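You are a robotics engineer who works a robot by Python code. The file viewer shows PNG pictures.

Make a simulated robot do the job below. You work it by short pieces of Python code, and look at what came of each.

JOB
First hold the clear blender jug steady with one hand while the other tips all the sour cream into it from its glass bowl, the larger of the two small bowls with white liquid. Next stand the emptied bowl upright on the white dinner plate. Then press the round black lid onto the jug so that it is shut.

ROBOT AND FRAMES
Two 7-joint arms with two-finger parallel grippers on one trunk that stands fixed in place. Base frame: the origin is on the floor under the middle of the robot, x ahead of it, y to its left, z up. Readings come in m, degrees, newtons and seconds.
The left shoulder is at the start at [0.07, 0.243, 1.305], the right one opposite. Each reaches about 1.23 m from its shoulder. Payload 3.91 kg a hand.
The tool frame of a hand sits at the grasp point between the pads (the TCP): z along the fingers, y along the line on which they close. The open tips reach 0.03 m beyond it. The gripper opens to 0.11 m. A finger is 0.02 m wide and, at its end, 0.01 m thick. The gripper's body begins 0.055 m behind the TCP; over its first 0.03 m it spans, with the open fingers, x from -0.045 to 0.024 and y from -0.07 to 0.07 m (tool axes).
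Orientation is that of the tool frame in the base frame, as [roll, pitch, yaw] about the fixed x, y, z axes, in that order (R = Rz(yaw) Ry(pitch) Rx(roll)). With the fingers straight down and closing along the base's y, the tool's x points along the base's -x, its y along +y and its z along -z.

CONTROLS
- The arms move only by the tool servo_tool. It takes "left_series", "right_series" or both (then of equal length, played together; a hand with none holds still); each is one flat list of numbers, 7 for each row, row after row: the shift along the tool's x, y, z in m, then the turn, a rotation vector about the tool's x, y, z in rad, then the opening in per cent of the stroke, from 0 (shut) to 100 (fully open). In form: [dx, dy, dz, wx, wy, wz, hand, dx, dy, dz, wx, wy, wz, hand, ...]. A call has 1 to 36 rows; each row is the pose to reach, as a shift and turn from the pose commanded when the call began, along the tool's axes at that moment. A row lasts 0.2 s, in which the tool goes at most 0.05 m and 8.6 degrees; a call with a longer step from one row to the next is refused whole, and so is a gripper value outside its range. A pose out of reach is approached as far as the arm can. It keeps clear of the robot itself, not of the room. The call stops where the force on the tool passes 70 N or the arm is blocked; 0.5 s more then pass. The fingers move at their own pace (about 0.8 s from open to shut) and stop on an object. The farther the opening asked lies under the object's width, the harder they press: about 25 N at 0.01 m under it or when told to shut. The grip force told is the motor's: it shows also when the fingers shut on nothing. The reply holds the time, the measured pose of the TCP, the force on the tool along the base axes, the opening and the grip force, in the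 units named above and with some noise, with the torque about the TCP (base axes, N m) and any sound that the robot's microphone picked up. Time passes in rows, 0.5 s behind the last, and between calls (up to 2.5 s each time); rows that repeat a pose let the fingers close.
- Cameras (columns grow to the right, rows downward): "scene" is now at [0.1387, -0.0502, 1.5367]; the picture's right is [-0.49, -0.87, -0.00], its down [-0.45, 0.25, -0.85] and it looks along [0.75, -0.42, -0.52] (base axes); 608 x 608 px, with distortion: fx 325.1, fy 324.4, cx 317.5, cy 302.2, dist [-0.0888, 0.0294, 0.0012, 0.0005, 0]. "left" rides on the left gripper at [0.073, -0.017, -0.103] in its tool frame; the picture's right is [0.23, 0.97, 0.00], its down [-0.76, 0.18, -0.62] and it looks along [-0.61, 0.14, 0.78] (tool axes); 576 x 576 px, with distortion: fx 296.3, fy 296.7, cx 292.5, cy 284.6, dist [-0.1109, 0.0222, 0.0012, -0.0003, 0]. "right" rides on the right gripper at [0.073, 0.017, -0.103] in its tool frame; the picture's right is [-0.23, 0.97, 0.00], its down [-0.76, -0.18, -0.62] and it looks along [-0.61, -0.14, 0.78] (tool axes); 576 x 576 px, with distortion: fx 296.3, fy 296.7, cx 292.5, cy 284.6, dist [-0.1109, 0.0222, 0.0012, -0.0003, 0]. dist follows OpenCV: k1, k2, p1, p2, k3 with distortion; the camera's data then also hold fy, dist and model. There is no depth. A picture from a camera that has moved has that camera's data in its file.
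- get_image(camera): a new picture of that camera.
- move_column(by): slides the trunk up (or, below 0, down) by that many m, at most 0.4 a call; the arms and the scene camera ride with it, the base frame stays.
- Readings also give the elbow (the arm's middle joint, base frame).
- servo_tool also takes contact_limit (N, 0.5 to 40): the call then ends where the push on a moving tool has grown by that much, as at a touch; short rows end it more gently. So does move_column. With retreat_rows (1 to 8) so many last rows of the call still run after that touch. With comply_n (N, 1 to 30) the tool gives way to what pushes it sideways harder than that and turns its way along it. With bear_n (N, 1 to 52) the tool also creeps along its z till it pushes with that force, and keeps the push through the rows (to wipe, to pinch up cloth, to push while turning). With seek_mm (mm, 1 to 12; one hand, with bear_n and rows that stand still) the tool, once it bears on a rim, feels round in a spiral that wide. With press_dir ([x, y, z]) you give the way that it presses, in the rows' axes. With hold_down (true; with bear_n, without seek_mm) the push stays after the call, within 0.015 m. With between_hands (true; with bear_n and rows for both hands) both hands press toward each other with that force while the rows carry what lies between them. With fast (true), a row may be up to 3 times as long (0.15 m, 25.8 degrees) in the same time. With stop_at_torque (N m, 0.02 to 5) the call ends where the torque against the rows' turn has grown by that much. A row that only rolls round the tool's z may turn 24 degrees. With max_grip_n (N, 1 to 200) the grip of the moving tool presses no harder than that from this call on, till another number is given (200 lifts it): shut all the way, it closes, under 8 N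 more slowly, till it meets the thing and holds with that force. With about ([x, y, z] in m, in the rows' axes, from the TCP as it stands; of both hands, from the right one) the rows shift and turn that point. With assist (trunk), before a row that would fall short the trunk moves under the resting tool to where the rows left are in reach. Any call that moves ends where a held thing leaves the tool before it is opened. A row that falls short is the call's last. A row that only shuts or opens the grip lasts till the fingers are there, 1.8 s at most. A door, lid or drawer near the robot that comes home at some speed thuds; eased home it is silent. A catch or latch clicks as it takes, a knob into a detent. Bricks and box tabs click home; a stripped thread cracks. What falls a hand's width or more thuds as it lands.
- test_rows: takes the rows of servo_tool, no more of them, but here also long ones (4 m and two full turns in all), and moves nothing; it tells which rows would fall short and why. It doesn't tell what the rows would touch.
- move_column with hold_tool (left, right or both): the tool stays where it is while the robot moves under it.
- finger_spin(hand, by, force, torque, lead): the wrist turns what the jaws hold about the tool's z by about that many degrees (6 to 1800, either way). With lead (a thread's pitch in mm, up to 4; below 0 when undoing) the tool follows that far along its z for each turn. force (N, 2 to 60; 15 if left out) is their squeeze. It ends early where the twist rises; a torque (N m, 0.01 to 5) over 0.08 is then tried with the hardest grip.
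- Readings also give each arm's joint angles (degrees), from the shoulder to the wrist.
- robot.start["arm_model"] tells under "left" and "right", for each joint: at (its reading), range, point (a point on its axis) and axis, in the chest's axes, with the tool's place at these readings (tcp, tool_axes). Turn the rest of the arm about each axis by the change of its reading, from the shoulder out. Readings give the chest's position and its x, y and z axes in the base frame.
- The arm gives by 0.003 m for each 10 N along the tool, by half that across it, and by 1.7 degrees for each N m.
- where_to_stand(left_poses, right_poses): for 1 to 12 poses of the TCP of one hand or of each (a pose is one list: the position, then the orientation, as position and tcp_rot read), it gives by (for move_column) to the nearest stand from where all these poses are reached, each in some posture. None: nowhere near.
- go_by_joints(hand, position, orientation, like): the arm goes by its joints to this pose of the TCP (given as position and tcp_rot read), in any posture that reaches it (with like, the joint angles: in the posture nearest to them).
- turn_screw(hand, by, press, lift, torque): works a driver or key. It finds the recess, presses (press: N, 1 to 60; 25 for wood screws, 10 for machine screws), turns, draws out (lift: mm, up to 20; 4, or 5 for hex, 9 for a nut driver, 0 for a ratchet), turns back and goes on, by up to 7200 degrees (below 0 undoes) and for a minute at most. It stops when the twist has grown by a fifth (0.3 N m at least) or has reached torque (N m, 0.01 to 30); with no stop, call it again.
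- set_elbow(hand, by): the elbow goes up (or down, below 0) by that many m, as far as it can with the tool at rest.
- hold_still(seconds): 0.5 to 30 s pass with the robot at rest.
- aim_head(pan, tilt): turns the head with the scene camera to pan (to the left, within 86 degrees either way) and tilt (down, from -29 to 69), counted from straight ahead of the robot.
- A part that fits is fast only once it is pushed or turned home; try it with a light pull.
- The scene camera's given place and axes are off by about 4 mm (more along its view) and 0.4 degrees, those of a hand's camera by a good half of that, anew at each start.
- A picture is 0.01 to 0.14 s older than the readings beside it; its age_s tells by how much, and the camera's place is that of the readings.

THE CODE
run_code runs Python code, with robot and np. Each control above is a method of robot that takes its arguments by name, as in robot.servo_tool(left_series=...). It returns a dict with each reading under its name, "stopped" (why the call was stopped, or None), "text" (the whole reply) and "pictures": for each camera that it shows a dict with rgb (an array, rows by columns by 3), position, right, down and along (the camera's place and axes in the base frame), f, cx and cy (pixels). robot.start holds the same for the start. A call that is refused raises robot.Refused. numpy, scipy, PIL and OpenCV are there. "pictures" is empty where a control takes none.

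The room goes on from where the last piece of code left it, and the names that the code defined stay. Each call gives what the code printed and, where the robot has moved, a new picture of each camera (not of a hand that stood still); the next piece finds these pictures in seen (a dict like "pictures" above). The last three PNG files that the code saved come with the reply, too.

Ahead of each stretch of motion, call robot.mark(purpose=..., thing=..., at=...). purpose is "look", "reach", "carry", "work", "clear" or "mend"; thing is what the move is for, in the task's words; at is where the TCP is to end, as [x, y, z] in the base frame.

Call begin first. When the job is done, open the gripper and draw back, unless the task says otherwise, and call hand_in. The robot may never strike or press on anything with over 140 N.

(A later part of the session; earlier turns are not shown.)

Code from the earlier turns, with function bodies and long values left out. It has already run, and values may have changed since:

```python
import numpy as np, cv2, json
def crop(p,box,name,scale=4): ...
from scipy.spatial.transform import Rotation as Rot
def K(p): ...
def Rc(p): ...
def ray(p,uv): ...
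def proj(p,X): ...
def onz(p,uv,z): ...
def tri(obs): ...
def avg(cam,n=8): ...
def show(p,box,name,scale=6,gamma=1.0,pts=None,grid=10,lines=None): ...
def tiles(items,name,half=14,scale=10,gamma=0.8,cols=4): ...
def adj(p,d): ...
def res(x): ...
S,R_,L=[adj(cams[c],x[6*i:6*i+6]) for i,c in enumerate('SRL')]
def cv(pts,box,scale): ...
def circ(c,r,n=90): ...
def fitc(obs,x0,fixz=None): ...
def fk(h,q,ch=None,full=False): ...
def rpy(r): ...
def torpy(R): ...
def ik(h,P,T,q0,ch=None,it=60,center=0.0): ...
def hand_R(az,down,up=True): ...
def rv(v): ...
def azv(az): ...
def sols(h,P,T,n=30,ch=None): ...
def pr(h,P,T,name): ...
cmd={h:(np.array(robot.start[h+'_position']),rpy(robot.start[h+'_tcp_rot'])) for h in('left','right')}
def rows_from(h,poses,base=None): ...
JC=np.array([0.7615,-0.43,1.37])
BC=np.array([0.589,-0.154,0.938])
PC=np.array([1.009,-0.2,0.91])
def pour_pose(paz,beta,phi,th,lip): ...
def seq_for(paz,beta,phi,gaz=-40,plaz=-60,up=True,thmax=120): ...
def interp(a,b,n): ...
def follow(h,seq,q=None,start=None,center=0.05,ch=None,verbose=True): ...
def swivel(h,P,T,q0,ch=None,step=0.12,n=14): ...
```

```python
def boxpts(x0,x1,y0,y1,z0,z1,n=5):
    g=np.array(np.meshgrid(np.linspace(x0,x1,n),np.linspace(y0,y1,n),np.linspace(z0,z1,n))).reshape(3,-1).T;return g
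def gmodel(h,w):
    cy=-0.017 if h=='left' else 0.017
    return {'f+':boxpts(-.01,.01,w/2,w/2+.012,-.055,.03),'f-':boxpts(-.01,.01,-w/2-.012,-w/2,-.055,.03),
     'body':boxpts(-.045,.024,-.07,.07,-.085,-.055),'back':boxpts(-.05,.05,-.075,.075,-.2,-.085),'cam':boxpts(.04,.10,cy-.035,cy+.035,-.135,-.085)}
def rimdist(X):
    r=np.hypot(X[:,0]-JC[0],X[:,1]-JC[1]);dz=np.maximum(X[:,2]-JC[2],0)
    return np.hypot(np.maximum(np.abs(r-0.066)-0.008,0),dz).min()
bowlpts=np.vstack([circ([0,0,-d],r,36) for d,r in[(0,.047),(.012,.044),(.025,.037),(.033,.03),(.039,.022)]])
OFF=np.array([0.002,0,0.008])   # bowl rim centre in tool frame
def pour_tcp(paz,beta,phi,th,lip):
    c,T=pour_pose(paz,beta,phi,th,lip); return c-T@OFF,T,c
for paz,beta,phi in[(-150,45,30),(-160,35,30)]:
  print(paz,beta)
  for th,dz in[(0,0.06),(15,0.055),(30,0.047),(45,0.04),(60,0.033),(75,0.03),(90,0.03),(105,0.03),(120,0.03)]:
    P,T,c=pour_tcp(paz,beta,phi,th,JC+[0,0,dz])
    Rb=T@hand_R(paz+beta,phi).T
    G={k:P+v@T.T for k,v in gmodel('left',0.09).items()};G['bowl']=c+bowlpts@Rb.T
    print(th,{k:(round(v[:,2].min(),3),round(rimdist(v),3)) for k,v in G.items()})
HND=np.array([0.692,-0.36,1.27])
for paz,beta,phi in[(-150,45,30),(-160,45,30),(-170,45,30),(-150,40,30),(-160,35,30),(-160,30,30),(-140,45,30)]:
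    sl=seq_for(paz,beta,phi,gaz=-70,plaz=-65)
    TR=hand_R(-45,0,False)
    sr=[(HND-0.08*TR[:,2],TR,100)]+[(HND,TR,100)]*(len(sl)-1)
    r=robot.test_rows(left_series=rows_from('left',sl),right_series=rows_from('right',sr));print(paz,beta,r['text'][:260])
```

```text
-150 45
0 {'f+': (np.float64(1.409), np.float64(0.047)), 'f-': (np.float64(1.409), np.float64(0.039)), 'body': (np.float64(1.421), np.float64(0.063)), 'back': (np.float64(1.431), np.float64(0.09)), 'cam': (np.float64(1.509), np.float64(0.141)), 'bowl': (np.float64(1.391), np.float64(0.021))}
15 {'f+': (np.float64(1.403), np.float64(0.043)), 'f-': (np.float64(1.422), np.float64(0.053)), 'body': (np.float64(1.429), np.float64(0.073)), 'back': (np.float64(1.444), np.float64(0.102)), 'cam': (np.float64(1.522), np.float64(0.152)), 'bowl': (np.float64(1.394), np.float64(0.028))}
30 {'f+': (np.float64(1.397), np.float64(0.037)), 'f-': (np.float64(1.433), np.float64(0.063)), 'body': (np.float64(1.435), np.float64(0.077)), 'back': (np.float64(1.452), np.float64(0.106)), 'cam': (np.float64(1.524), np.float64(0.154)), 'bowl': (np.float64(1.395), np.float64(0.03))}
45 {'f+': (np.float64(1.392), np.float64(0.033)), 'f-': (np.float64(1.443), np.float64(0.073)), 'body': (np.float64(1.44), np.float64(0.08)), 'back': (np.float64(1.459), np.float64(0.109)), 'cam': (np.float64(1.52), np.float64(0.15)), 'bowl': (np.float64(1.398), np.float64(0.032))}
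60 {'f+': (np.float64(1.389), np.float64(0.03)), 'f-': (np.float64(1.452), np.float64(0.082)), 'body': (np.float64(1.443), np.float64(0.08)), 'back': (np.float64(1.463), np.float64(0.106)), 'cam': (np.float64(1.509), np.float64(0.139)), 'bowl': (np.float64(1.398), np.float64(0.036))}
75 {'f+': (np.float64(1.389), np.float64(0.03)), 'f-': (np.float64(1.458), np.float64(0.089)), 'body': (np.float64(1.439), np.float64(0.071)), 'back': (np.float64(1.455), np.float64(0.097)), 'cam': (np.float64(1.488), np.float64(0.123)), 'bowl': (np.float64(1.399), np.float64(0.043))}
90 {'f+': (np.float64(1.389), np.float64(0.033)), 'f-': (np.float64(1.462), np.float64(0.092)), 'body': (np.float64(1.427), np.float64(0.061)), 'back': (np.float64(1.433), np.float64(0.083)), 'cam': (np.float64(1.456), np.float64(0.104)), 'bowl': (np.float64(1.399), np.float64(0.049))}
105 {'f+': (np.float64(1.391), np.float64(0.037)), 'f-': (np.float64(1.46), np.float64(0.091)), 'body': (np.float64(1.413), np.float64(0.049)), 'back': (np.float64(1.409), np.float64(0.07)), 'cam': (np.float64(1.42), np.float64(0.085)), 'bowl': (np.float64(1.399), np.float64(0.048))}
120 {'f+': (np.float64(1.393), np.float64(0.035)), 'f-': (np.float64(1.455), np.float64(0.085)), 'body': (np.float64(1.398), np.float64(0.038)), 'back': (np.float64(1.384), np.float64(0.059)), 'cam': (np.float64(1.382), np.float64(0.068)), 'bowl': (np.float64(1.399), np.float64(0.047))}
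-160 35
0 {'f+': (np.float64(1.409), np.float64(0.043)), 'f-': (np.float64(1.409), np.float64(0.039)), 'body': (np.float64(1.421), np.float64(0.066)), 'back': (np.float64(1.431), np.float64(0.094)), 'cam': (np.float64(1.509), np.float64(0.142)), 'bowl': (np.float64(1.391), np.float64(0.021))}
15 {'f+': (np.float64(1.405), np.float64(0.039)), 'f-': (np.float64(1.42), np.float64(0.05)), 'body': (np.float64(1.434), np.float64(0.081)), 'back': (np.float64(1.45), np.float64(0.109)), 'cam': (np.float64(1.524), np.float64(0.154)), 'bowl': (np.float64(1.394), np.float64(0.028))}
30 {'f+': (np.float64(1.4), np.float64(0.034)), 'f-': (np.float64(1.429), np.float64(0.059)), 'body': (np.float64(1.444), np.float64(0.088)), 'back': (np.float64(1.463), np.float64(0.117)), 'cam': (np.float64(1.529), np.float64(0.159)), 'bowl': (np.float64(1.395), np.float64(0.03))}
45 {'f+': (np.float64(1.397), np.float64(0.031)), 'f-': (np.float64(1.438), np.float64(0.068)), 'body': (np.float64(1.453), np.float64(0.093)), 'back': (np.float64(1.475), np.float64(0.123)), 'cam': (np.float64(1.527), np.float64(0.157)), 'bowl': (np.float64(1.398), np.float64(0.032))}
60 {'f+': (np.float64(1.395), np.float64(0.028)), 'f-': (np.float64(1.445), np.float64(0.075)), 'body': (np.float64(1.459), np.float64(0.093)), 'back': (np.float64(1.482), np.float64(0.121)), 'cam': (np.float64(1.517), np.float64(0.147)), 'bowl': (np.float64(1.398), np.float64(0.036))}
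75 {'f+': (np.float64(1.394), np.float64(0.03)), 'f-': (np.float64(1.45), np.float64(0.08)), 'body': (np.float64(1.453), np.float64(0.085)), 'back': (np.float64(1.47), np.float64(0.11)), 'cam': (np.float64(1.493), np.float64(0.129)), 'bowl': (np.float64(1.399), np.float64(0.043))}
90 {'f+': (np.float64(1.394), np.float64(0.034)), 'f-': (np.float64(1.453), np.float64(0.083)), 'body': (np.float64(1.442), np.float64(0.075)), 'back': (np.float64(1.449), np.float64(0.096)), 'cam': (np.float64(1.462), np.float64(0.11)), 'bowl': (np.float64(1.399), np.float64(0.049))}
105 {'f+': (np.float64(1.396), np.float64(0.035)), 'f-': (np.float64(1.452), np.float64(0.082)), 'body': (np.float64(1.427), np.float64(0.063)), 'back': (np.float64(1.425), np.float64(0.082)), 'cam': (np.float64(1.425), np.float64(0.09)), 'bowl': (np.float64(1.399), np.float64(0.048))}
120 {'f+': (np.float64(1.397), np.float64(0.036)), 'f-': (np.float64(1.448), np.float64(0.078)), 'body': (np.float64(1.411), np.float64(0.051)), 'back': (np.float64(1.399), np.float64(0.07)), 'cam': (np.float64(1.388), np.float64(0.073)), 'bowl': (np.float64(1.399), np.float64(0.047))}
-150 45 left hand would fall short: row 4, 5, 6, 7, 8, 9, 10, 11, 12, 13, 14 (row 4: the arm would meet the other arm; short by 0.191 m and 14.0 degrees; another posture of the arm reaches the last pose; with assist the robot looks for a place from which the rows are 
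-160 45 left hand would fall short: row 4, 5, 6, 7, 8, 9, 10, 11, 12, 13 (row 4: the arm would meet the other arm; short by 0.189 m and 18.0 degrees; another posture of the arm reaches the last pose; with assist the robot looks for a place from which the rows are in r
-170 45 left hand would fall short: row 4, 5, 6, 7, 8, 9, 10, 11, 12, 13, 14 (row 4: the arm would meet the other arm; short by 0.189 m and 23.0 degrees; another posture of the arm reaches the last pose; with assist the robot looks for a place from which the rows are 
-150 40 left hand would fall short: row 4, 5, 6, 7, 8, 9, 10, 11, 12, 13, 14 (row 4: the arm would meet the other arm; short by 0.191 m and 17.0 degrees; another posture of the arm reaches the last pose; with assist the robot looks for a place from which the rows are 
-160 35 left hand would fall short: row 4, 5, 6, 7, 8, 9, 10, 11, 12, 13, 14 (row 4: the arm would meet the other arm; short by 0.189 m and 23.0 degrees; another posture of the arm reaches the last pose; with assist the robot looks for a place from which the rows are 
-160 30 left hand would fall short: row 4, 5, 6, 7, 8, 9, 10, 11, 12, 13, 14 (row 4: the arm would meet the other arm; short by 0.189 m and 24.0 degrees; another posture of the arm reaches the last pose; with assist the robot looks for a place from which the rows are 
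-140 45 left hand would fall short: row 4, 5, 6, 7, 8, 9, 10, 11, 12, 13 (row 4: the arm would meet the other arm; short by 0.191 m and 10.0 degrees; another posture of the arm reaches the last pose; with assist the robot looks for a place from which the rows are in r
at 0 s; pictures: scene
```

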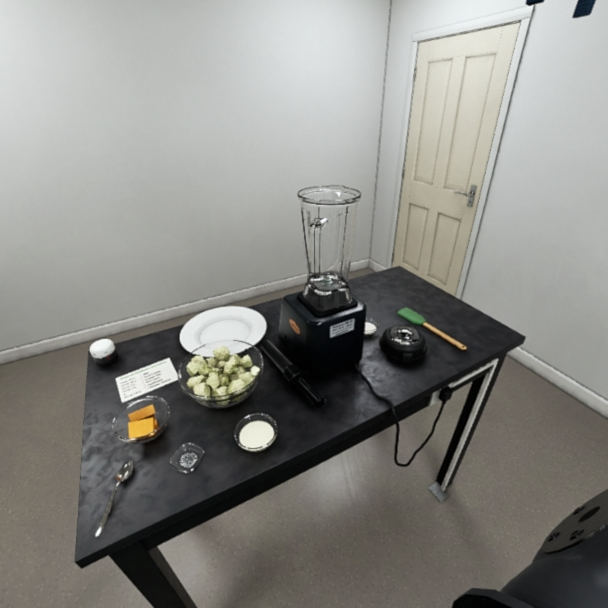

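```python
def seq2(paz,beta,phi,gaz=-70,plaz=-65,thmax=120):
    seq=[(BC+[-0.03,0.08,0.1],hand_R(gaz,phi),100),(BC,hand_R(gaz,phi),100),(BC+[0.02,0.03,0.12],hand_R(gaz,phi),100),(np.array([0.76,-0.12,1.25]),hand_R(-85,phi),100),(np.array([0.8,-0.27,1.44]),hand_R(-98,phi),100)]
    for th,dz in[(0,0.06),(20,0.055),(40,0.045),(60,0.035),(80,0.03),(100,0.03),(thmax,0.03),(90,0.04),(60,0.05),(30,0.06),(0,0.07)]:
        P,T,c=pour_tcp(paz,beta,phi,th,JC+[0,0,dz]);seq.append((P,T,100))
    seq+=[(np.array([0.93,-0.24,1.35]),hand_R(-80,phi),100),(PC+[0,0,0.04],hand_R(plaz,phi),100)]
    return seq
for paz,beta,phi in[(-150,45,30),(-160,45,30),(-170,45,30),(-150,40,30),(-160,40,30),(-160,35,30),(-160,30,30),(-140,45,30),(-150,45,35),(-160,40,35)]:
    sl=seq2(paz,beta,phi)
    TR=hand_R(-45,0,False)
    sr=[(HND-0.08*TR[:,2],TR,100)]+[(HND,TR,100)]*(len(sl)-1)
    r=robot.test_rows(left_series=rows_from('left',sl),right_series=rows_from('right',sr));print(paz,beta,phi,r['text'][:200])
LID=np.array([0.684,-0.655,0.96])
for up in(False,True):
  for laz in (0,-30,30):
    TR=hand_R(-45,0,up);TL=hand_R(laz,90,False)
    sr=[(HND-0.08*TR[:,2],TR,100),(HND,TR,100),(HND-0.06*TR[:,2],TR,100),(np.array([0.58,-0.45,1.22]),hand_R(-30,30,up),100),(LID+[-0.02,0,0.15],TL,100),(LID,TL,100),(LID+[0,0,0.5],TL,100),(JC+[0,0,0.09],TL,100),(JC+[0,0,0.03],TL,100)]
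    r=robot.test_rows(right_series=rows_from('right',sr));print(up,laz,r['text'][:200])
```

```text
-150 45 30 left hand would fall short: row 12 (row 12: the arm would meet the robot's body; short by 0.003 m and 3.0 degrees; another posture of the arm reaches the last pose; with assist the robot looks for a p
-160 45 30 every row is in reach
-170 45 30 every row is in reach
-150 40 30 every row is in reach
-160 40 30 every row is in reach
-160 35 30 every row is in reach
-160 30 30 every row is in reach
-140 45 30 left hand would fall short: row 12 (row 12: the arm would meet the robot's body; short by 0.009 m and 10.0 degrees; another posture of the arm reaches the last pose; with assist the robot looks for a 
-150 45 35 left hand would fall short: row 12 (row 12: the arm would meet the robot's body; short by 0.012 m and 14.0 degrees; another posture of the arm reaches the last pose; with assist the robot looks for a 
-160 40 35 left hand would fall short: row 12 (row 12: the arm would meet the robot's body; short by 0.003 m and 3.0 degrees; another posture of the arm reaches the last pose; with assist the robot looks for a p
False 0 right hand would fall short: row 4 (row 4: joint 4 at its end (1 is at the shoulder); short by 0.065 m and 13.0 degrees; another posture of the arm reaches the last pose; with assist the robot looks f
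False -30 right hand would fall short: row 4 (row 4: joint 4 at its end (1 is at the shoulder); short by 0.065 m and 13.0 degrees; another posture of the arm reaches the last pose; with assist the robot looks f
False 30 right hand would fall short: row 4 (row 4: joint 4 at its end (1 is at the shoulder); short by 0.065 m and 13.0 degrees; another posture of the arm reaches the last pose; with assist the robot looks f
True 0 right hand would fall short: row 4 (row 4: joint 4 at its end (1 is at the shoulder); short by 0.066 m and 18.0 degrees; another posture of the arm reaches the last pose; with assist the robot looks f
True -30 right hand would fall short: row 4 (row 4: joint 4 at its end (1 is at the shoulder); short by 0.066 m and 18.0 degrees; another posture of the arm reaches the last pose; with assist the robot looks f
True 30 right hand would fall short: row 4 (row 4: joint 4 at its end (1 is at the shoulder); short by 0.066 m and 18.0 degrees; another posture of the arm reaches the last pose; with assist the robot looks f
at 0 s; pictures: scene
```

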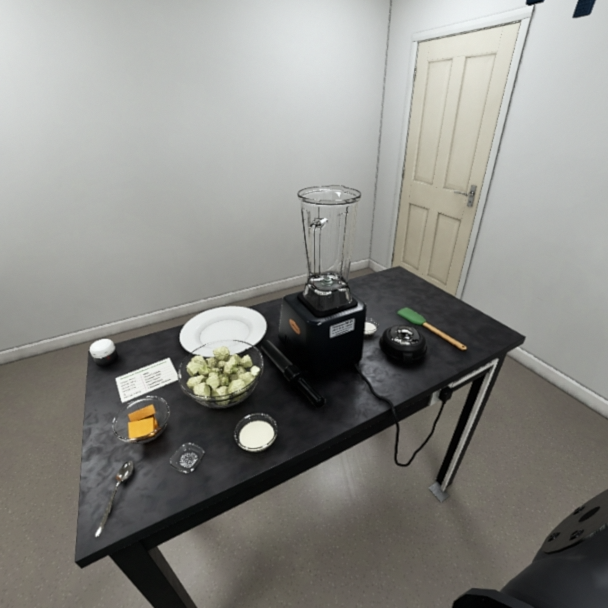

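```python
for up in(False,True):
    TR=hand_R(-45,0,up);TL=hand_R(0,90,False)
    sr=[(HND-0.08*TR[:,2],TR,100),(HND,TR,100),(HND-0.06*TR[:,2],TR,100),(np.array([0.59,-0.45,1.12]),hand_R(-30,45,up),100),(LID+[-0.02,0,0.15],TL,100),(LID,TL,100),(LID+[0,0,0.5],TL,100),(JC+[0,0,0.09],TL,100),(JC+[0,0,0.03],TL,100)]
    print(up);follow('right',sr,center=0.1)
    print(robot.test_rows(right_series=rows_from('right',sr))['text'])
follow('left',seq2(-160,32,30),center=0.1);
```

```text
False
[ 0.635 -0.303  1.27 ] [ -45.  146.   34.  139.   36. -115.  140.] elbow [ 0.42 -0.53  1.61] wrist [ 0.5  -0.17  1.27] err 0.009
[ 0.692 -0.36   1.27 ] [ -47.  137.   33.  132.   26. -110.  130.] elbow [ 0.39 -0.59  1.56] wrist [ 0.56 -0.23  1.27] err 0.008
[ 0.65  -0.318  1.27 ] [ -47.  142.   35.  137.   32. -115.  136.] elbow [ 0.41 -0.56  1.59] wrist [ 0.52 -0.18  1.27] err 0.006
[ 0.59 -0.45  1.12] [-29. 111.  14. 140.  41. -71. 106.] elbow [ 0.2  -0.75  1.46] wrist [ 0.47 -0.38  1.25] err 0.000
[ 0.664 -0.655  1.11 ] [-29. 112.  11. 100. 107. -69.  15.] elbow [ 0.2  -0.74  1.47] wrist [ 0.66 -0.66  1.3 ] err 0.000
[ 0.684 -0.655  0.96 ] [-49. 117.  15.  95. 108. -53.  14.] elbow [ 0.28 -0.72  1.44] wrist [ 0.68 -0.66  1.15] err 0.000
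[ 0.684 -0.655  1.46 ] [-16. 123.  22.  85. 121. -95.   8.] elbow [ 0.19 -0.69  1.59] wrist [ 0.68 -0.66  1.65] err 0.000
[ 0.762 -0.43   1.46 ] [-32. 133.  41.  89. 125. -91.  26.] elbow [ 0.3  -0.62  1.62] wrist [ 0.76 -0.43  1.65] err 0.000
[ 0.762 -0.43   1.4  ] [-35. 130.  42.  93. 122. -88.  28.] elbow [ 0.31 -0.64  1.59] wrist [ 0.76 -0.43  1.59] err 0.000
every row is in reach
True
[ 0.635 -0.303  1.27 ] [ -43.  147.   31.  139.   38. -114.  -37.] elbow [ 0.41 -0.52  1.62] wrist [ 0.5  -0.18  1.27] err 0.014
[ 0.692 -0.36   1.27 ] [ -44.  141.   29.  132.   29. -108.  -45.] elbow [ 0.39 -0.57  1.6 ] wrist [ 0.56 -0.23  1.27] err 0.002
[ 0.65  -0.318  1.27 ] [ -44.  146.   31.  137.   35. -114.  -41.] elbow [ 0.41 -0.53  1.61] wrist [ 0.52 -0.18  1.27] err 0.000
[ 0.59 -0.45  1.12] [-26. 116.   9. 140.  41. -67. -69.] elbow [ 0.21 -0.73  1.51] wrist [ 0.47 -0.38  1.25] err 0.000
[ 0.664 -0.655  1.11 ] [-30. 110.  14. 100. 105. -71.  16.] elbow [ 0.2  -0.75  1.45] wrist [ 0.66 -0.66  1.3 ] err 0.000
[ 0.684 -0.655  0.96 ] [-49. 117.  15.  95. 108. -53.  14.] elbow [ 0.28 -0.72  1.44] wrist [ 0.68 -0.66  1.15] err 0.000
[ 0.684 -0.655  1.46 ] [-16. 123.  22.  85. 121. -95.   8.] elbow [ 0.19 -0.69  1.59] wrist [ 0.68 -0.66  1.65] err 0.000
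[ 0.762 -0.43   1.46 ] [-32. 133.  41.  89. 125. -91.  26.] elbow [ 0.3  -0.62  1.62] wrist [ 0.76 -0.43  1.65] err 0.000
[ 0.762 -0.43   1.4  ] [-35. 130.  42.  93. 122. -88.  28.] elbow [ 0.31 -0.64  1.59] wrist [ 0.76 -0.43  1.59] err 0.000
every row is in reach
[ 0.559 -0.074  1.038] [  66.   42.  -87.  132. -141.   36.   33.] elbow [0.46 0.58 1.13] wrist [0.5  0.08 1.13] err 0.000
[ 0.589 -0.154  0.938] [  38.   28.  -66.  120. -139.   45.    8.] elbow [0.39 0.47 0.93] wrist [0.53 0.   1.03] err 0.000
[ 0.609 -0.124  1.058] [  43.   28.  -58.  125. -130.   56.    8.] elbow [0.42 0.47 0.96] wrist [0.55 0.03 1.15] err 0.000
[ 0.76 -0.12  1.25] [ 68.  26. -57. 103. -88.  58. -18.] elbow [0.54 0.45 1.14] wrist [0.75 0.04 1.35] err 0.000
[ 0.8  -0.27  1.44] [ 89.   8. -62.  77. -68.  65. -31.] elbow [0.61 0.29 1.31] wrist [ 0.82 -0.11  1.54] err 0.000
[ 0.81  -0.408  1.432] [ 98. -15. -71.  35. -41.  88. -70.] elbow [0.58 0.07 1.39] wrist [ 0.91 -0.28  1.53] err 0.000
[ 0.806 -0.409  1.445] [107. -13. -84.  41. -43.  82. -76.] elbow [0.57 0.08 1.46] wrist [ 0.87 -0.29  1.58] err 0.000
[ 0.797 -0.413  1.451] [111. -11. -87.  49. -55.  76. -76.] elbow [0.56 0.1  1.5 ] wrist [ 0.81 -0.32  1.61] err 0.000
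[ 0.783 -0.418  1.452] [115. -10. -89.  59. -71.  72. -73.] elbow [0.55 0.11 1.53] wrist [ 0.74 -0.34  1.62] err 0.000
[ 0.767 -0.424  1.452] [118. -10. -92.  67. -89.  70. -67.] elbow [0.54 0.11 1.55] wrist [ 0.67 -0.37  1.61] err 0.000
[ 0.749 -0.43   1.452] [ 121.  -11.  -96.   75. -106.   71.  -61.] elbow [0.52 0.1  1.57] wrist [ 0.61 -0.39  1.57] err 0.000
[ 0.733 -0.436  1.445] [ 124.  -13. -101.   81. -123.   74.  -55.] elbow [0.5  0.09 1.59] wrist [ 0.56 -0.41  1.52] err 0.000
[ 0.758 -0.427  1.463] [118. -10. -91.  71. -99.  72. -65.] elbow [0.53 0.11 1.55] wrist [ 0.64 -0.38  1.6 ] err 0.000
[ 0.783 -0.418  1.467] [113. -11. -85.  57. -76.  75. -72.] elbow [0.55 0.11 1.51] wrist [ 0.74 -0.34  1.64] err 0.000
[ 0.802 -0.411  1.458] [108. -13. -81.  44. -53.  82. -75.] elbow [0.56 0.09 1.47] wrist [ 0.84 -0.3   1.61] err 0.000
[ 0.81  -0.408  1.442] [102. -15. -79.  34. -32.  87. -72.] elbow [0.57 0.07 1.42] wrist [ 0.91 -0.28  1.54] err 0.000
[ 0.93 -0.24  1.35] [ 99.  12. -89.  68. -52.  42. -36.] elbow [0.6  0.32 1.39] wrist [ 0.9  -0.08  1.45] err 0.000
[ 1.009 -0.2    0.95 ] [ 71.   9. -86.  56. -70.  26. -42.] elbow [0.58 0.29 1.14] wrist [ 0.94 -0.05  1.05] err 0.000
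at 0 s; pictures: scene
```

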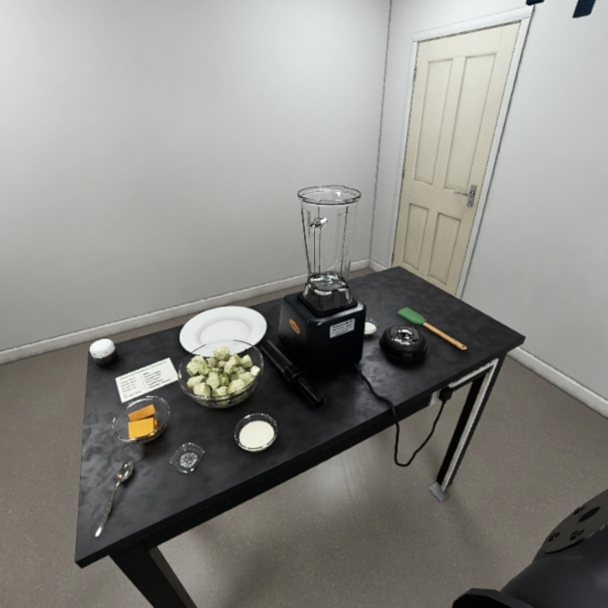

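```python
def rsq(c,z,a,r,yaw=0,n=12):
    P=[]
    for k in range(4):
        t=np.radians(k*90+np.linspace(0,90,n));s=np.radians(k*90+45)
        cc=np.sqrt(2)*(a/2-r)*np.array([np.cos(s),np.sin(s)])
        arc=cc+r*np.c_[np.cos(t),np.sin(t)];P+=list(arc)
        s2=s+np.pi/2;nx=np.sqrt(2)*(a/2-r)*np.array([np.cos(s2),np.sin(s2)])+r*np.array([np.cos(t[-1]),np.sin(t[-1])])
        P+=list(np.linspace(arc[-1],nx,8)[1:-1])
    P=np.array(P)@rv([0,0,np.radians(yaw)])[:2,:2].T
    return np.c_[P+np.array(c[:2]),np.full(len(P),z)]
secs=[rsq(JC,1.108,0.128,0.022),rsq(JC,1.15,0.086,0.025),rsq(JC,1.19,0.092,0.03),rsq(JC,1.25,0.105,0.04),rsq(JC,1.33,0.122,0.058)]
show(S,(270,170,400,330),'a.png',7,gamma=0.75,lines=[proj(S,s) for s in secs])
show(R_,(345,165,475,310),'b.png',8,gamma=0.75,lines=[proj(R_,s) for s in secs])
show(L,(30,160,170,300),'c.png',8,gamma=0.75,lines=[proj(L,s) for s in secs])
GJ=np.array([0.7615,-0.44,1.19])
for laz,up in((90,True),(45,True),(0,True),(0,False),(-45,False)):
    TR=hand_R(90,5);TL=hand_R(laz,90,up)
    sr=[(GJ-0.1*TR[:,2],TR,100),(GJ,TR,100),(GJ-0.1*TR[:,2],TR,100),(LID+[0,0,0.12],TL,100),(LID,TL,100),(LID+[0,0,0.5],TL,100),(JC+[0,0,0.09],TL,100),(JC+[0,0,0.03],TL,100)]
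    print(laz,up);follow('right',sr,center=0.1)
    print(robot.test_rows(right_series=rows_from('right',sr))['text'])
```

```text
90 True
[ 0.762 -0.54   1.199] [-66. 109.  59.  78. 164. -83.  76.] elbow [ 0.27 -0.74  1.37] wrist [ 0.77 -0.74  1.32] err 0.131
[ 0.762 -0.44   1.19 ] [-66. 111.  60.  88. 164. -72.  75.] elbow [ 0.28 -0.74  1.38] wrist [ 0.77 -0.64  1.33] err 0.148
[ 0.762 -0.54   1.199] [-66. 109.  59.  78. 164. -83.  76.] elbow [ 0.27 -0.74  1.37] wrist [ 0.77 -0.74  1.32] err 0.146
[ 0.684 -0.655  1.08 ] [-36. 114.  14.  98. 108. -65. 104.] elbow [ 0.23 -0.73  1.47] wrist [ 0.68 -0.65  1.27] err 0.097
[ 0.684 -0.655  0.96 ] [-49. 117.  14.  95. 108. -52. 104.] elbow [ 0.29 -0.72  1.45] wrist [ 0.68 -0.65  1.15] err 0.000
[ 0.684 -0.655  1.46 ] [-16. 124.  21.  85. 122. -94.  97.] elbow [ 0.19 -0.69  1.59] wrist [ 0.68 -0.65  1.65] err 0.000
[ 0.762 -0.43   1.46 ] [-31. 134.  40.  89. 126. -90. 115.] elbow [ 0.3  -0.62  1.63] wrist [ 0.76 -0.43  1.65] err 0.000
[ 0.762 -0.43   1.4  ] [-34. 131.  40.  93. 123. -87. 118.] elbow [ 0.3  -0.63  1.6 ] wrist [ 0.76 -0.43  1.59] err 0.000
right hand would fall short: row 1, 2, 3, 4 (row 1: joint 1, 5 at its end (1 is at the shoulder); short by 0.124 m and 26.0 degrees; another posture of the arm reaches the last pose; with assist the robot looks for a place from which the rows are in reach)
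45 True
[ 0.762 -0.54   1.199] [-66. 109.  59.  78. 164. -83.  76.] elbow [ 0.27 -0.74  1.37] wrist [ 0.77 -0.74  1.32] err 0.131
[ 0.762 -0.44   1.19 ] [-66. 111.  60.  88. 164. -72.  75.] elbow [ 0.28 -0.74  1.38] wrist [ 0.77 -0.64  1.33] err 0.148
[ 0.762 -0.54   1.199] [-66. 109.  59.  78. 164. -83.  76.] elbow [ 0.27 -0.74  1.37] wrist [ 0.77 -0.74  1.32] err 0.146
[ 0.684 -0.655  1.08 ] [-34. 118.   8.  98. 112. -61. 147.] elbow [ 0.25 -0.72  1.5 ] wrist [ 0.68 -0.65  1.27] err 0.097
[ 0.684 -0.655  0.96 ] [-47. 121.   9.  95. 113. -48. 147.] elbow [ 0.3  -0.7   1.47] wrist [ 0.68 -0.65  1.15] err 0.000
[ 0.684 -0.655  1.46 ] [-14. 127.  14.  85. 126. -91. 140.] elbow [ 0.18 -0.67  1.62] wrist [ 0.68 -0.65  1.65] err 0.000
[ 0.762 -0.43   1.46 ] [-28. 138.  32.  89. 131. -86. 157.] elbow [ 0.29 -0.59  1.66] wrist [ 0.76 -0.43  1.65] err 0.000
[ 0.762 -0.43   1.4  ] [-30. 136.  31.  93. 128. -82. 159.] elbow [ 0.3  -0.61  1.64] wrist [ 0.76 -0.43  1.59] err 0.000
right hand would fall short: row 1, 2, 3, 4 (row 1: joint 1, 5 at its end (1 is at the shoulder); short by 0.124 m and 26.0 degrees; another posture of the arm reaches the last pose; with assist the robot looks for a place from which the rows are in reach)
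0 True
[ 0.762 -0.54   1.199] [-66. 109.  59.  78. 164. -83.  76.] elbow [ 0.27 -0.74  1.37] wrist [ 0.77 -0.74  1.32] err 0.131
[ 0.762 -0.44   1.19 ] [-66. 111.  60.  88. 164. -72.  75.] elbow [ 0.28 -0.74  1.38] wrist [ 0.77 -0.64  1.33] err 0.148
[ 0.762 -0.54   1.199] [-66. 109.  59.  78. 164. -83.  76.] elbow [ 0.27 -0.74  1.37] wrist [ 0.77 -0.74  1.32] err 0.146
[ 0.684 -0.655  1.08 ] [-35. 139. -11.  98. 142. -42. 172.] elbow [ 0.33 -0.6   1.62] wrist [ 0.68 -0.65  1.27] err 0.101
[ 0.684 -0.655  0.96 ] [-47. 140.  -9.  95. 145. -33. 172.] elbow [ 0.39 -0.6   1.55] wrist [ 0.68 -0.65  1.15] err 0.009
[ 0.684 -0.655  1.46 ] [-12. 141.  -4.  85. 143. -80. 172.] elbow [ 0.19 -0.58  1.71] wrist [ 0.68 -0.65  1.65] err 0.011
[ 0.762 -0.43   1.46 ] [-20. 147.   6.  90. 154. -72. 172.] elbow [ 0.26 -0.53  1.72] wrist [ 0.74 -0.51  1.61] err 0.097
[ 0.762 -0.43   1.4  ] [-21. 147.   4.  94. 154. -66. 172.] elbow [ 0.27 -0.53  1.72] wrist [ 0.74 -0.51  1.55] err 0.096
right hand would fall short: row 1, 2, 3, 4, 7, 8 (row 1: joint 1, 5 at its end (1 is at the shoulder); short by 0.124 m and 26.0 degrees; another posture of the arm reaches the last pose; with assist the robot looks for a place from which the rows are in reach)
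0 False
[ 0.762 -0.54   1.199] [-66. 109.  59.  78. 164. -83.  76.] elbow [ 0.27 -0.74  1.37] wrist [ 0.77 -0.74  1.32] err 0.131
[ 0.762 -0.44   1.19 ] [-66. 111.  60.  88. 164. -72.  75.] elbow [ 0.28 -0.74  1.38] wrist [ 0.77 -0.64  1.33] err 0.148
[ 0.762 -0.54   1.199] [-66. 109.  59.  78. 164. -83.  76.] elbow [ 0.27 -0.74  1.37] wrist [ 0.77 -0.74  1.32] err 0.146
[ 0.684 -0.655  1.08 ] [-37. 112.  18.  98. 105. -68.  15.] elbow [ 0.23 -0.74  1.45] wrist [ 0.68 -0.66  1.27] err 0.106
[ 0.684 -0.655  0.96 ] [-49. 117.  15.  95. 108. -53.  14.] elbow [ 0.28 -0.72  1.44] wrist [ 0.68 -0.66  1.15] err 0.000
[ 0.684 -0.655  1.46 ] [-16. 123.  22.  85. 121. -95.   8.] elbow [ 0.19 -0.69  1.59] wrist [ 0.68 -0.66  1.65] err 0.000
[ 0.762 -0.43   1.46 ] [-32. 133.  41.  89. 125. -91.  26.] elbow [ 0.3  -0.62  1.62] wrist [ 0.76 -0.43  1.65] err 0.000
[ 0.762 -0.43   1.4  ] [-35. 130.  42.  93. 122. -88.  28.] elbow [ 0.31 -0.64  1.59] wrist [ 0.76 -0.43  1.59] err 0.000
right hand would fall short: row 1, 2, 3, 4 (row 1: joint 1, 5 at its end (1 is at the shoulder); short by 0.124 m and 26.0 degrees; another posture of the arm reaches the last pose; with assist the robot looks for a place from which the rows are in reach)
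-45 False
[ 0.762 -0.54   1.199] [-66. 109.  59.  78. 164. -83.  76.] elbow [ 0.27 -0.74  1.37] wrist [ 0.77 -0.74  1.32] err 0.131
[ 0.762 -0.44   1.19 ] [-66. 111.  60.  88. 164. -72.  75.] elbow [ 0.28 -0.74  1.38] wrist [ 0.77 -0.64  1.33] err 0.148
[ 0.762 -0.54   1.199] [-66. 109.  59.  78. 164. -83.  76.] elbow [ 0.27 -0.74  1.37] wrist [ 0.77 -0.74  1.32] err 0.146
[ 0.684 -0.655  1.08 ] [-37. 113.  17.  98. 106. -67.  60.] elbow [ 0.23 -0.74  1.46] wrist [ 0.68 -0.65  1.27] err 0.100
[ 0.684 -0.655  0.96 ] [-49. 117.  15.  95. 108. -53.  59.] elbow [ 0.28 -0.72  1.44] wrist [ 0.68 -0.65  1.15] err 0.000
[ 0.684 -0.655  1.46 ] [-16. 123.  22.  85. 121. -95.  53.] elbow [ 0.19 -0.69  1.59] wrist [ 0.68 -0.65  1.65] err 0.000
[ 0.762 -0.43   1.46 ] [-32. 133.  41.  89. 125. -91.  71.] elbow [ 0.3  -0.62  1.62] wrist [ 0.76 -0.43  1.65] err 0.000
[ 0.762 -0.43   1.4  ] [-35. 130.  42.  93. 122. -88.  73.] elbow [ 0.31 -0.64  1.59] wrist [ 0.76 -0.43  1.59] err 0.000
right hand would fall short: row 1, 2, 3, 4 (row 1: joint 1, 5 at its end (1 is at the shoulder); short by 0.124 m and 26.0 degrees; another posture of the arm reaches the last pose; with assist the robot looks for a place from which the rows are in reach)
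at 0 s; pictures: scene, a.png, b.png, c.png
```

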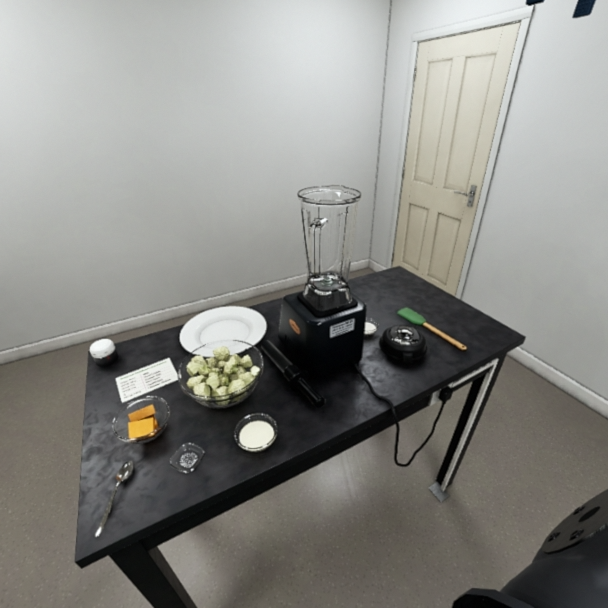

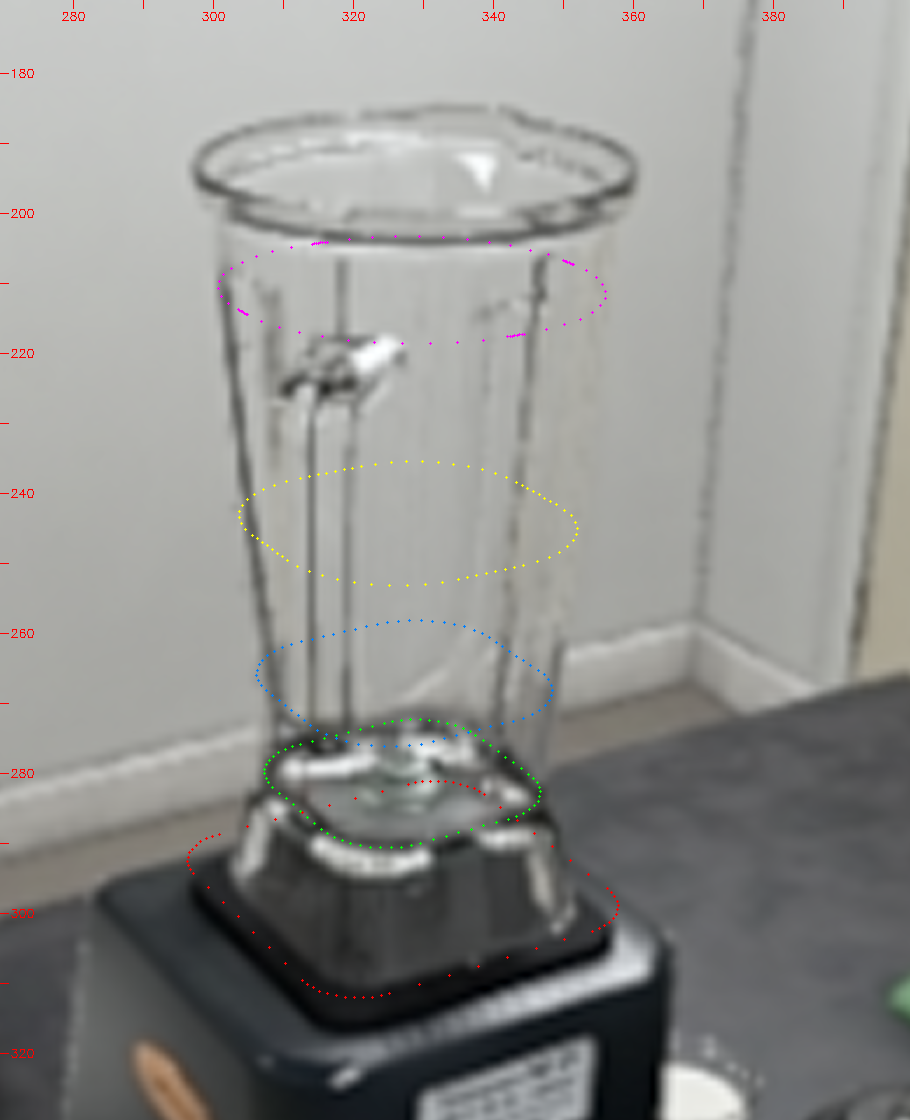

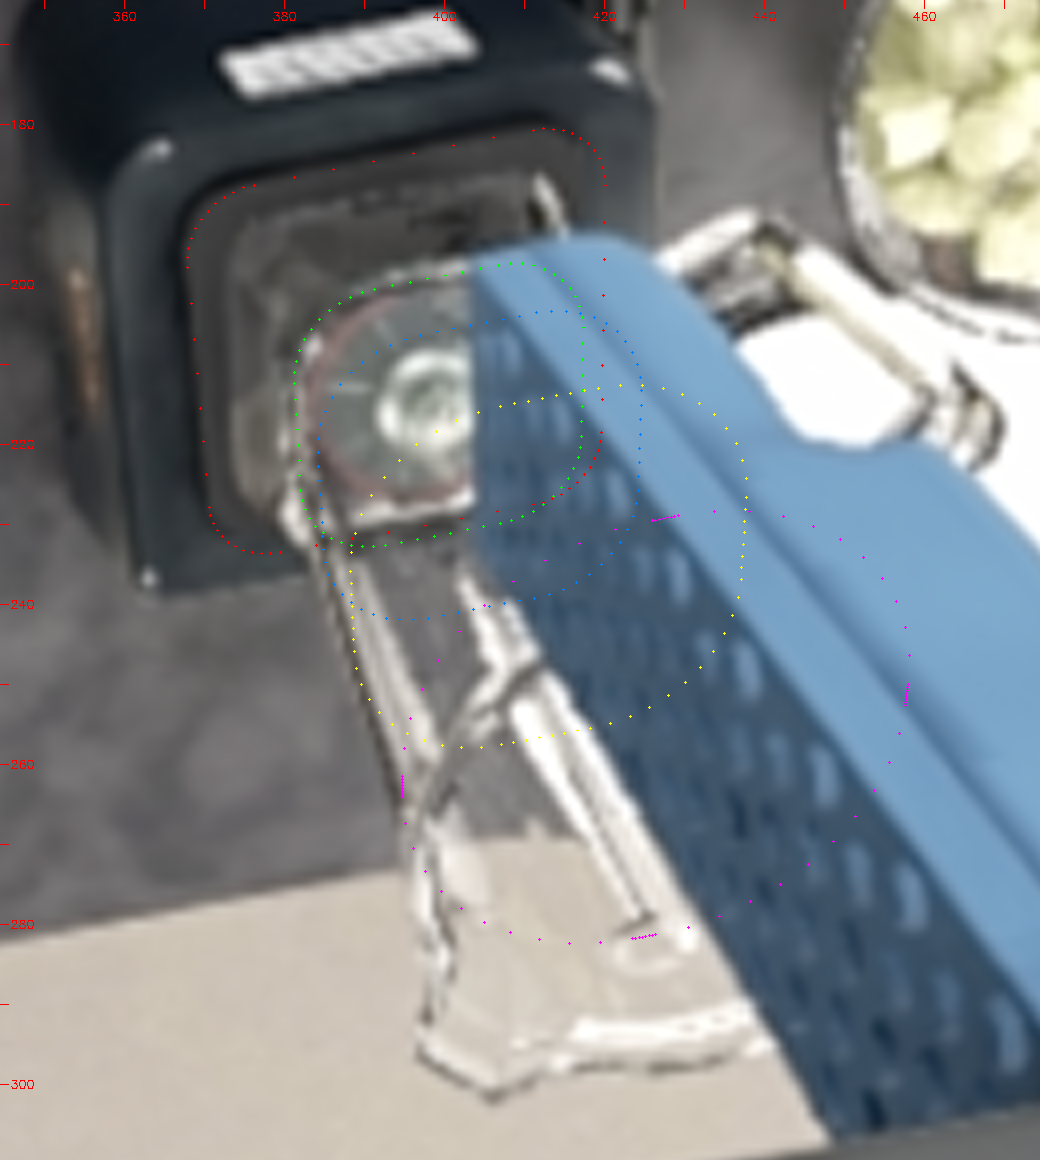

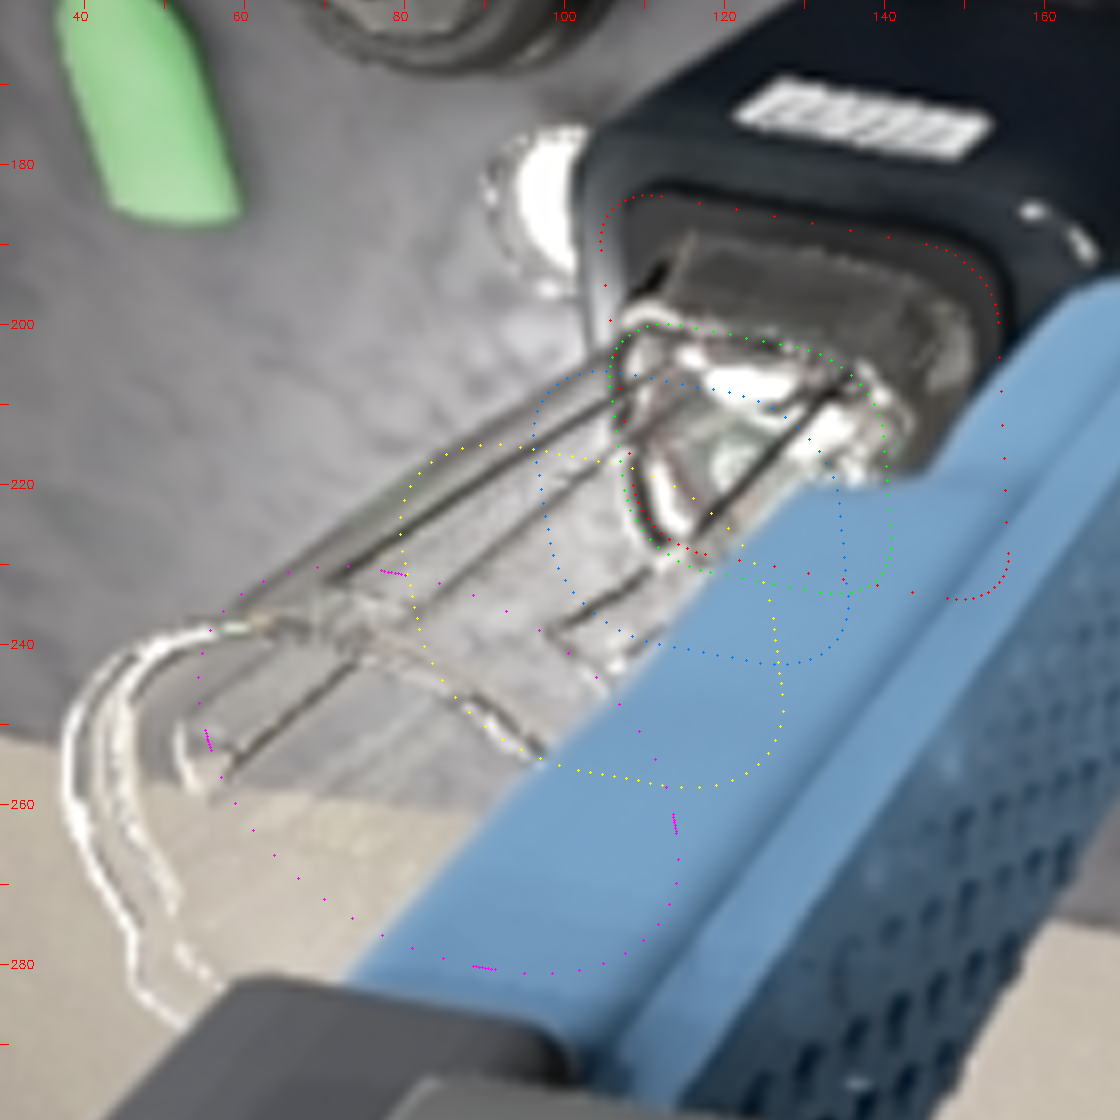

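```python
TR=hand_R(90,5)
pr('right',GJ,TR,'side grip')
swivel('right',GJ,TR,[-40,105,20,90,20,75,-110],step=0.2,n=16)
q0=np.array(robot.start['right_joint angles'])
PRE=np.array([0.7615,-0.60,1.215])
q1,e=ik('right',PRE,hand_R(90,8),[-20,110,10,85,20,85,-90],None,100,0.05);print(np.round(q1),e)
for s in np.linspace(0,1,11):
    P,T,pts,_=fk('right',q0+(q1-q0)*s,None,True);print(round(s,1),P.round(3),T[:,2].round(2),T[:,0].round(2),pts[3].round(2))
```

```text
side grip
    [ 33.  31.  10.  88. -63. 102. -54.] [ 0.3498 -0.5287  0.9401]
    [  33.   30.   11.   88.  116. -103.  126.] [ 0.3538 -0.5208  0.937 ]
    [ -60.  117.   36.   88.   18.   74. -115.] [ 0.3134 -0.7146  1.4129]
    [ 41.  61. -32.  88. 150. -78. 103.] [ 0.2749 -0.7083  1.1191]
    [  99.   70. -113.   88.    3.   72. -103.] [ 0.2877 -0.7384  1.3255]
    [ -49.  134.    7.   88. -140.  -83.   48.] [ 0.3765 -0.6308  1.5266]
    [ -49.  147.   -8.   88.   53.   93. -142.] [ 0.43 -0.55  1.57]
    [ -49.  131.   10.   88.   36.   81. -130.] [ 0.36 -0.65  1.51]
    [ -58.  118.   32.   88.   20.   75. -117.] [ 0.32 -0.71  1.43]
    [ -66.  114.   46.   88.   12.   73. -111.] [ 0.3  -0.73  1.38]
[ -53.  119.   21.   72.   20.   92. -117.] 1.9148580216600145e-05
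0.0 [ 0.47  -0.622  1.698] [ 0. -0. -1.] [-1.  0. -0.] [ 0.03 -0.66  1.65]
0.1 [ 0.584 -0.66   1.663] [ 0.29 -0.12 -0.95] [-0.95 -0.17 -0.27] [ 0.07 -0.67  1.64]
0.2 [ 0.687 -0.699  1.64 ] [ 0.54 -0.24 -0.8 ] [-0.8  -0.43 -0.41] [ 0.11 -0.67  1.64]
0.3 [ 0.775 -0.728  1.625] [ 0.75 -0.31 -0.59] [-0.59 -0.72 -0.37] [ 0.15 -0.68  1.62]
0.4 [ 0.846 -0.738  1.609] [ 0.9  -0.28 -0.35] [-0.34 -0.93 -0.15] [ 0.18 -0.68  1.61]
0.5 [ 0.897 -0.725  1.583] [ 0.98 -0.12 -0.13] [-0.09 -0.98  0.19] [ 0.21 -0.69  1.58]
0.6 [ 0.926 -0.693  1.538] [0.99 0.14 0.  ] [ 0.11 -0.83  0.54] [ 0.24 -0.69  1.56]
0.7 [ 0.927 -0.652  1.472] [0.9  0.44 0.04] [ 0.23 -0.54  0.81] [ 0.26 -0.69  1.53]
0.8 [ 0.898 -0.616  1.389] [ 0.69  0.72 -0.01] [ 0.23 -0.21  0.95] [ 0.28 -0.7   1.51]
0.9 [ 0.841 -0.596  1.298] [ 0.38  0.92 -0.09] [0.13 0.04 0.99] [ 0.3  -0.7   1.48]
1.0 [ 0.761 -0.6    1.215] [ 0.    0.99 -0.14] [-0.    0.14  0.99] [ 0.31 -0.71  1.44]
at 0 s; pictures: none, as the robot has not moved
```

```python
swivel('right',GJ,TR,[41,61,-32,88,150,-78,103],step=0.2,n=12)
PRE=np.array([0.7615,-0.60,1.215])
q1,e=ik('right',PRE,hand_R(90,8),[41,58,-28,75,145,-90,103],None,100,0.02);print(np.round(q1),e)
for s in np.linspace(0,1,11):
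    P,T,pts,_=fk('right',q0+(q1-q0)*s,None,True);print(round(s,1),P.round(3),T[:,2].round(2),T[:,0].round(2),pts[3].round(2),'d jug %.3f'%np.hypot(*(P[:2]-JC[:2])))
for laz in(90,135,180):
    TL=hand_R(laz,90,True)
    sr=[(GJ,TR,100),(GJ-0.1*TR[:,2],TR,100),(LID+[0,0,0.12],TL,100),(LID,TL,100),(LID+[0,0,0.5],TL,100),(JC+[0,0,0.09],TL,100),(JC+[0,0,0.03],TL,100)]
    print(laz);follow('right',sr,q=q1,center=0.1)
```

```text
[ 59.  69. -60.  88. 164. -74.  92.] [ 0.27 -0.74  1.21]
    [ 43.  63. -35.  88. 153. -77. 101.] [ 0.27 -0.71  1.13]
    [ 34.  51. -13.  88. 137. -85. 113.] [ 0.29 -0.66  1.04]
    [ 32.  35.   6.  88. 121. -99. 124.] [ 0.34 -0.56  0.95]
    [  37.   19.   22.   88.  106. -115.  131.] [ 0.4  -0.43  0.92]
    [  37.   19.   22.   88.  106. -115.  131.] [ 0.4  -0.43  0.92]
[ 44.  62. -25.  72. 147. -97. 103.] 4.655461514331608e-06
0.0 [ 0.47  -0.622  1.698] [ 0. -0. -1.] [-1.  0. -0.] [ 0.03 -0.66  1.65] d jug 0.349
0.1 [ 0.472 -0.675  1.654] [ 0.05  0.16 -0.99] [-0.98  0.19 -0.02] [ 0.03 -0.7   1.6 ] d jug 0.380
0.2 [ 0.48  -0.718  1.605] [ 0.09  0.31 -0.95] [-0.93  0.35  0.03] [ 0.03 -0.73  1.54] d jug 0.403
0.3 [ 0.496 -0.749  1.55 ] [ 0.12  0.46 -0.88] [-0.87  0.48  0.13] [ 0.04 -0.75  1.48] d jug 0.416
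0.4 [ 0.518 -0.768  1.493] [ 0.14  0.59 -0.8 ] [-0.78  0.56  0.28] [ 0.06 -0.77  1.42] d jug 0.416
0.5 [ 0.548 -0.774  1.435] [ 0.15  0.7  -0.7 ] [-0.68  0.58  0.44] [ 0.08 -0.78  1.36] d jug 0.404
0.6 [ 0.584 -0.766  1.38 ] [ 0.14  0.8  -0.59] [-0.57  0.55  0.6 ] [ 0.11 -0.78  1.31] d jug 0.380
0.7 [ 0.625 -0.744  1.328] [ 0.12  0.87 -0.47] [-0.45  0.48  0.75] [ 0.15 -0.78  1.26] d jug 0.342
0.8 [ 0.67  -0.709  1.283] [ 0.09  0.93 -0.36] [-0.32  0.37  0.87] [ 0.19 -0.76  1.21] d jug 0.293
0.9 [ 0.716 -0.66   1.245] [ 0.05  0.97 -0.25] [-0.16  0.25  0.95] [ 0.23 -0.74  1.17] d jug 0.235
1.0 [ 0.762 -0.6    1.215] [ 0.    0.99 -0.14] [-0.    0.14  0.99] [ 0.28 -0.71  1.14] d jug 0.170
90
[ 0.762 -0.44   1.19 ] [ 32.  47.  -7.  88. 133. -89. 116.] elbow [ 0.3  -0.63  1.01] wrist [ 0.76 -0.63  1.21] err 0.000
[ 0.762 -0.54   1.199] [ 35.  50.  -4.  79. 135. -98. 114.] elbow [ 0.3  -0.65  1.04] wrist [ 0.76 -0.73  1.22] err 0.000
[ 0.684 -0.655  1.08 ] [ 51.  78. -48.  98.  83. -95. 107.] elbow [ 0.2  -0.76  1.23] wrist [ 0.68 -0.65  1.27] err 0.000
[ 0.684 -0.655  0.96 ] [ 53.  77. -62.  95.  81. -82. 107.] elbow [ 0.2  -0.76  1.23] wrist [ 0.68 -0.65  1.15] err 0.000
[ 0.684 -0.655  1.46 ] [ 117.   71.  -88.   85.   97. -115.  106.] elbow [ 0.26 -0.74  1.4 ] wrist [ 0.68 -0.66  1.65] err 0.027
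[ 0.762 -0.43   1.46 ] [ 126.   55. -104.   89.  110. -106.  124.] elbow [ 0.35 -0.67  1.5 ] wrist [ 0.76 -0.43  1.65] err 0.014
[ 0.762 -0.43   1.4  ] [ 122.   58. -104.   93.  108. -103.  125.] elbow [ 0.35 -0.68  1.47] wrist [ 0.76 -0.43  1.59] err 0.000
135
[ 0.762 -0.44   1.19 ] [ 32.  47.  -7.  88. 133. -89. 116.] elbow [ 0.3  -0.63  1.01] wrist [ 0.76 -0.63  1.21] err 0.000
[ 0.762 -0.54   1.199] [ 35.  50.  -4.  79. 135. -98. 114.] elbow [ 0.3  -0.65  1.04] wrist [ 0.76 -0.73  1.22] err 0.000
[ 0.684 -0.655  1.08 ] [ 56.  78. -55.  98.  84. -93.  62.] elbow [ 0.2  -0.77  1.25] wrist [ 0.68 -0.66  1.27] err 0.000
[ 0.684 -0.655  0.96 ] [ 56.  78. -66.  95.  82. -81.  62.] elbow [ 0.2  -0.76  1.23] wrist [ 0.68 -0.65  1.15] err 0.000
[ 0.684 -0.655  1.46 ] [ 118.   71.  -88.   85.   97. -115.   61.] elbow [ 0.26 -0.74  1.41] wrist [ 0.68 -0.66  1.65] err 0.026
[ 0.762 -0.43   1.46 ] [ 125.   55. -103.   89.  110. -107.   79.] elbow [ 0.35 -0.67  1.49] wrist [ 0.76 -0.43  1.65] err 0.014
[ 0.762 -0.43   1.4  ] [ 121.   58. -102.   93.  107. -103.   80.] elbow [ 0.35 -0.68  1.46] wrist [ 0.76 -0.43  1.59] err 0.000
180
[ 0.762 -0.44   1.19 ] [ 32.  47.  -7.  88. 133. -89. 116.] elbow [ 0.3  -0.63  1.01] wrist [ 0.76 -0.63  1.21] err 0.000
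[ 0.762 -0.54   1.199] [ 35.  50.  -4.  79. 135. -98. 114.] elbow [ 0.3  -0.65  1.04] wrist [ 0.76 -0.73  1.22] err 0.000
[ 0.684 -0.655  1.08 ] [ 64.  79. -63.  98.  85. -91.  17.] elbow [ 0.2  -0.77  1.26] wrist [ 0.68 -0.66  1.27] err 0.000
[ 0.684 -0.655  0.96 ] [ 60.  78. -71.  95.  83. -80.  17.] elbow [ 0.2  -0.76  1.24] wrist [ 0.68 -0.66  1.15] err 0.000
[ 0.684 -0.655  1.46 ] [ 118.   71.  -88.   85.   97. -115.   16.] elbow [ 0.26 -0.74  1.41] wrist [ 0.68 -0.66  1.65] err 0.025
[ 0.762 -0.43   1.46 ] [ 125.   55. -102.   89.  110. -107.   34.] elbow [ 0.35 -0.67  1.49] wrist [ 0.76 -0.43  1.65] err 0.014
[ 0.762 -0.43   1.4  ] [ 121.   58. -102.   93.  107. -104.   35.] elbow [ 0.35 -0.68  1.46] wrist [ 0.76 -0.43  1.59] err 0.000
at 0 s; pictures: none, as the robot has not moved
```

```python
def state(r,hs=('left','right')):
    for h in hs:
        if h+'_position' in r:
            print(h,r[h+'_position'],r[h+'_tcp_rot'],'F',r[h+'_contact_force'],'T',r[h+'_wrist_torque'],'w',r[h+'_gripper_width'],r[h+'_gripper_force'],'q',r[h+'_joint angles'],'el',r[h+'_elbow'])
    print('clock',r.get('clock'),'stopped',r['stopped'],'chest',r.get('chest position'))
    extra=[k for k in r if not k.startswith(('left_','right_')) and k not in('stopped','text','clock','pictures','chest position','chest axes','head pan, tilt','trunk travel left (down, up)')]
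    for k in extra: print(k,r[k])
TR=hand_R(90,5)
PRE=np.array([0.7615,-0.575,1.20])
q1,e=ik('right',PRE,TR,[41,58,-28,75,145,-90,103],None,100,0.02);print(q1.round())
robot.mark(purpose='reach',thing='clear blender jug',at=[float(v) for v in GJ])
r=robot.go_by_joints(hand='right',position=[float(v) for v in PRE],orientation=[float(v) for v in torpy(TR)],like=[float(v) for v in q1])
print(r['text']);cmd['right']=(PRE.copy(),TR.copy());last=r
```

```text
[ 41.  61. -24.  75. 149. -94. 103.]
clock: 5.3
left_position: [0.4398, -0.073, 1.702]
left_tcp_rot: [180.0, -0.1, -180.0]
left_contact_force: [0.2, 0.9, 1.2]
left_wrist_torque: [0.03, 0.01, 0.01]
left_gripper_width: 0.1103
left_gripper_force: 0.1
left_joint angles: [131.0, 17.9, -66.5, 95.5, -43.0, 114.9, -82.7]
left_elbow: [0.4559, 0.3759, 1.6631]
right_position: [0.7614, -0.5763, 1.2002]
right_tcp_rot: [-178.5, -85.1, 88.5]
right_contact_force: [0.0, 0.1, -0.2]
right_wrist_torque: [0.01, 0.02, 0.03]
right_gripper_width: 0.1102
right_gripper_force: 0.1
right_joint angles: [57.4, 71.3, -54.3, 77.2, 164.0, -87.6, 92.0]
right_elbow: [0.2494, -0.746, 1.2151]
trunk travel left (down, up): [-0.75, 0.19]
chest position: [0.0102, -0.0066, 1.3056]
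chest axes: [[1.0, 0.0001, -0.0078], [0.0, 1.0, 0.0046], [0.0078, -0.0046, 1.0]]
head pan, tilt: [-29.1, 30.9]
at 5 s; pictures: scene, right
```

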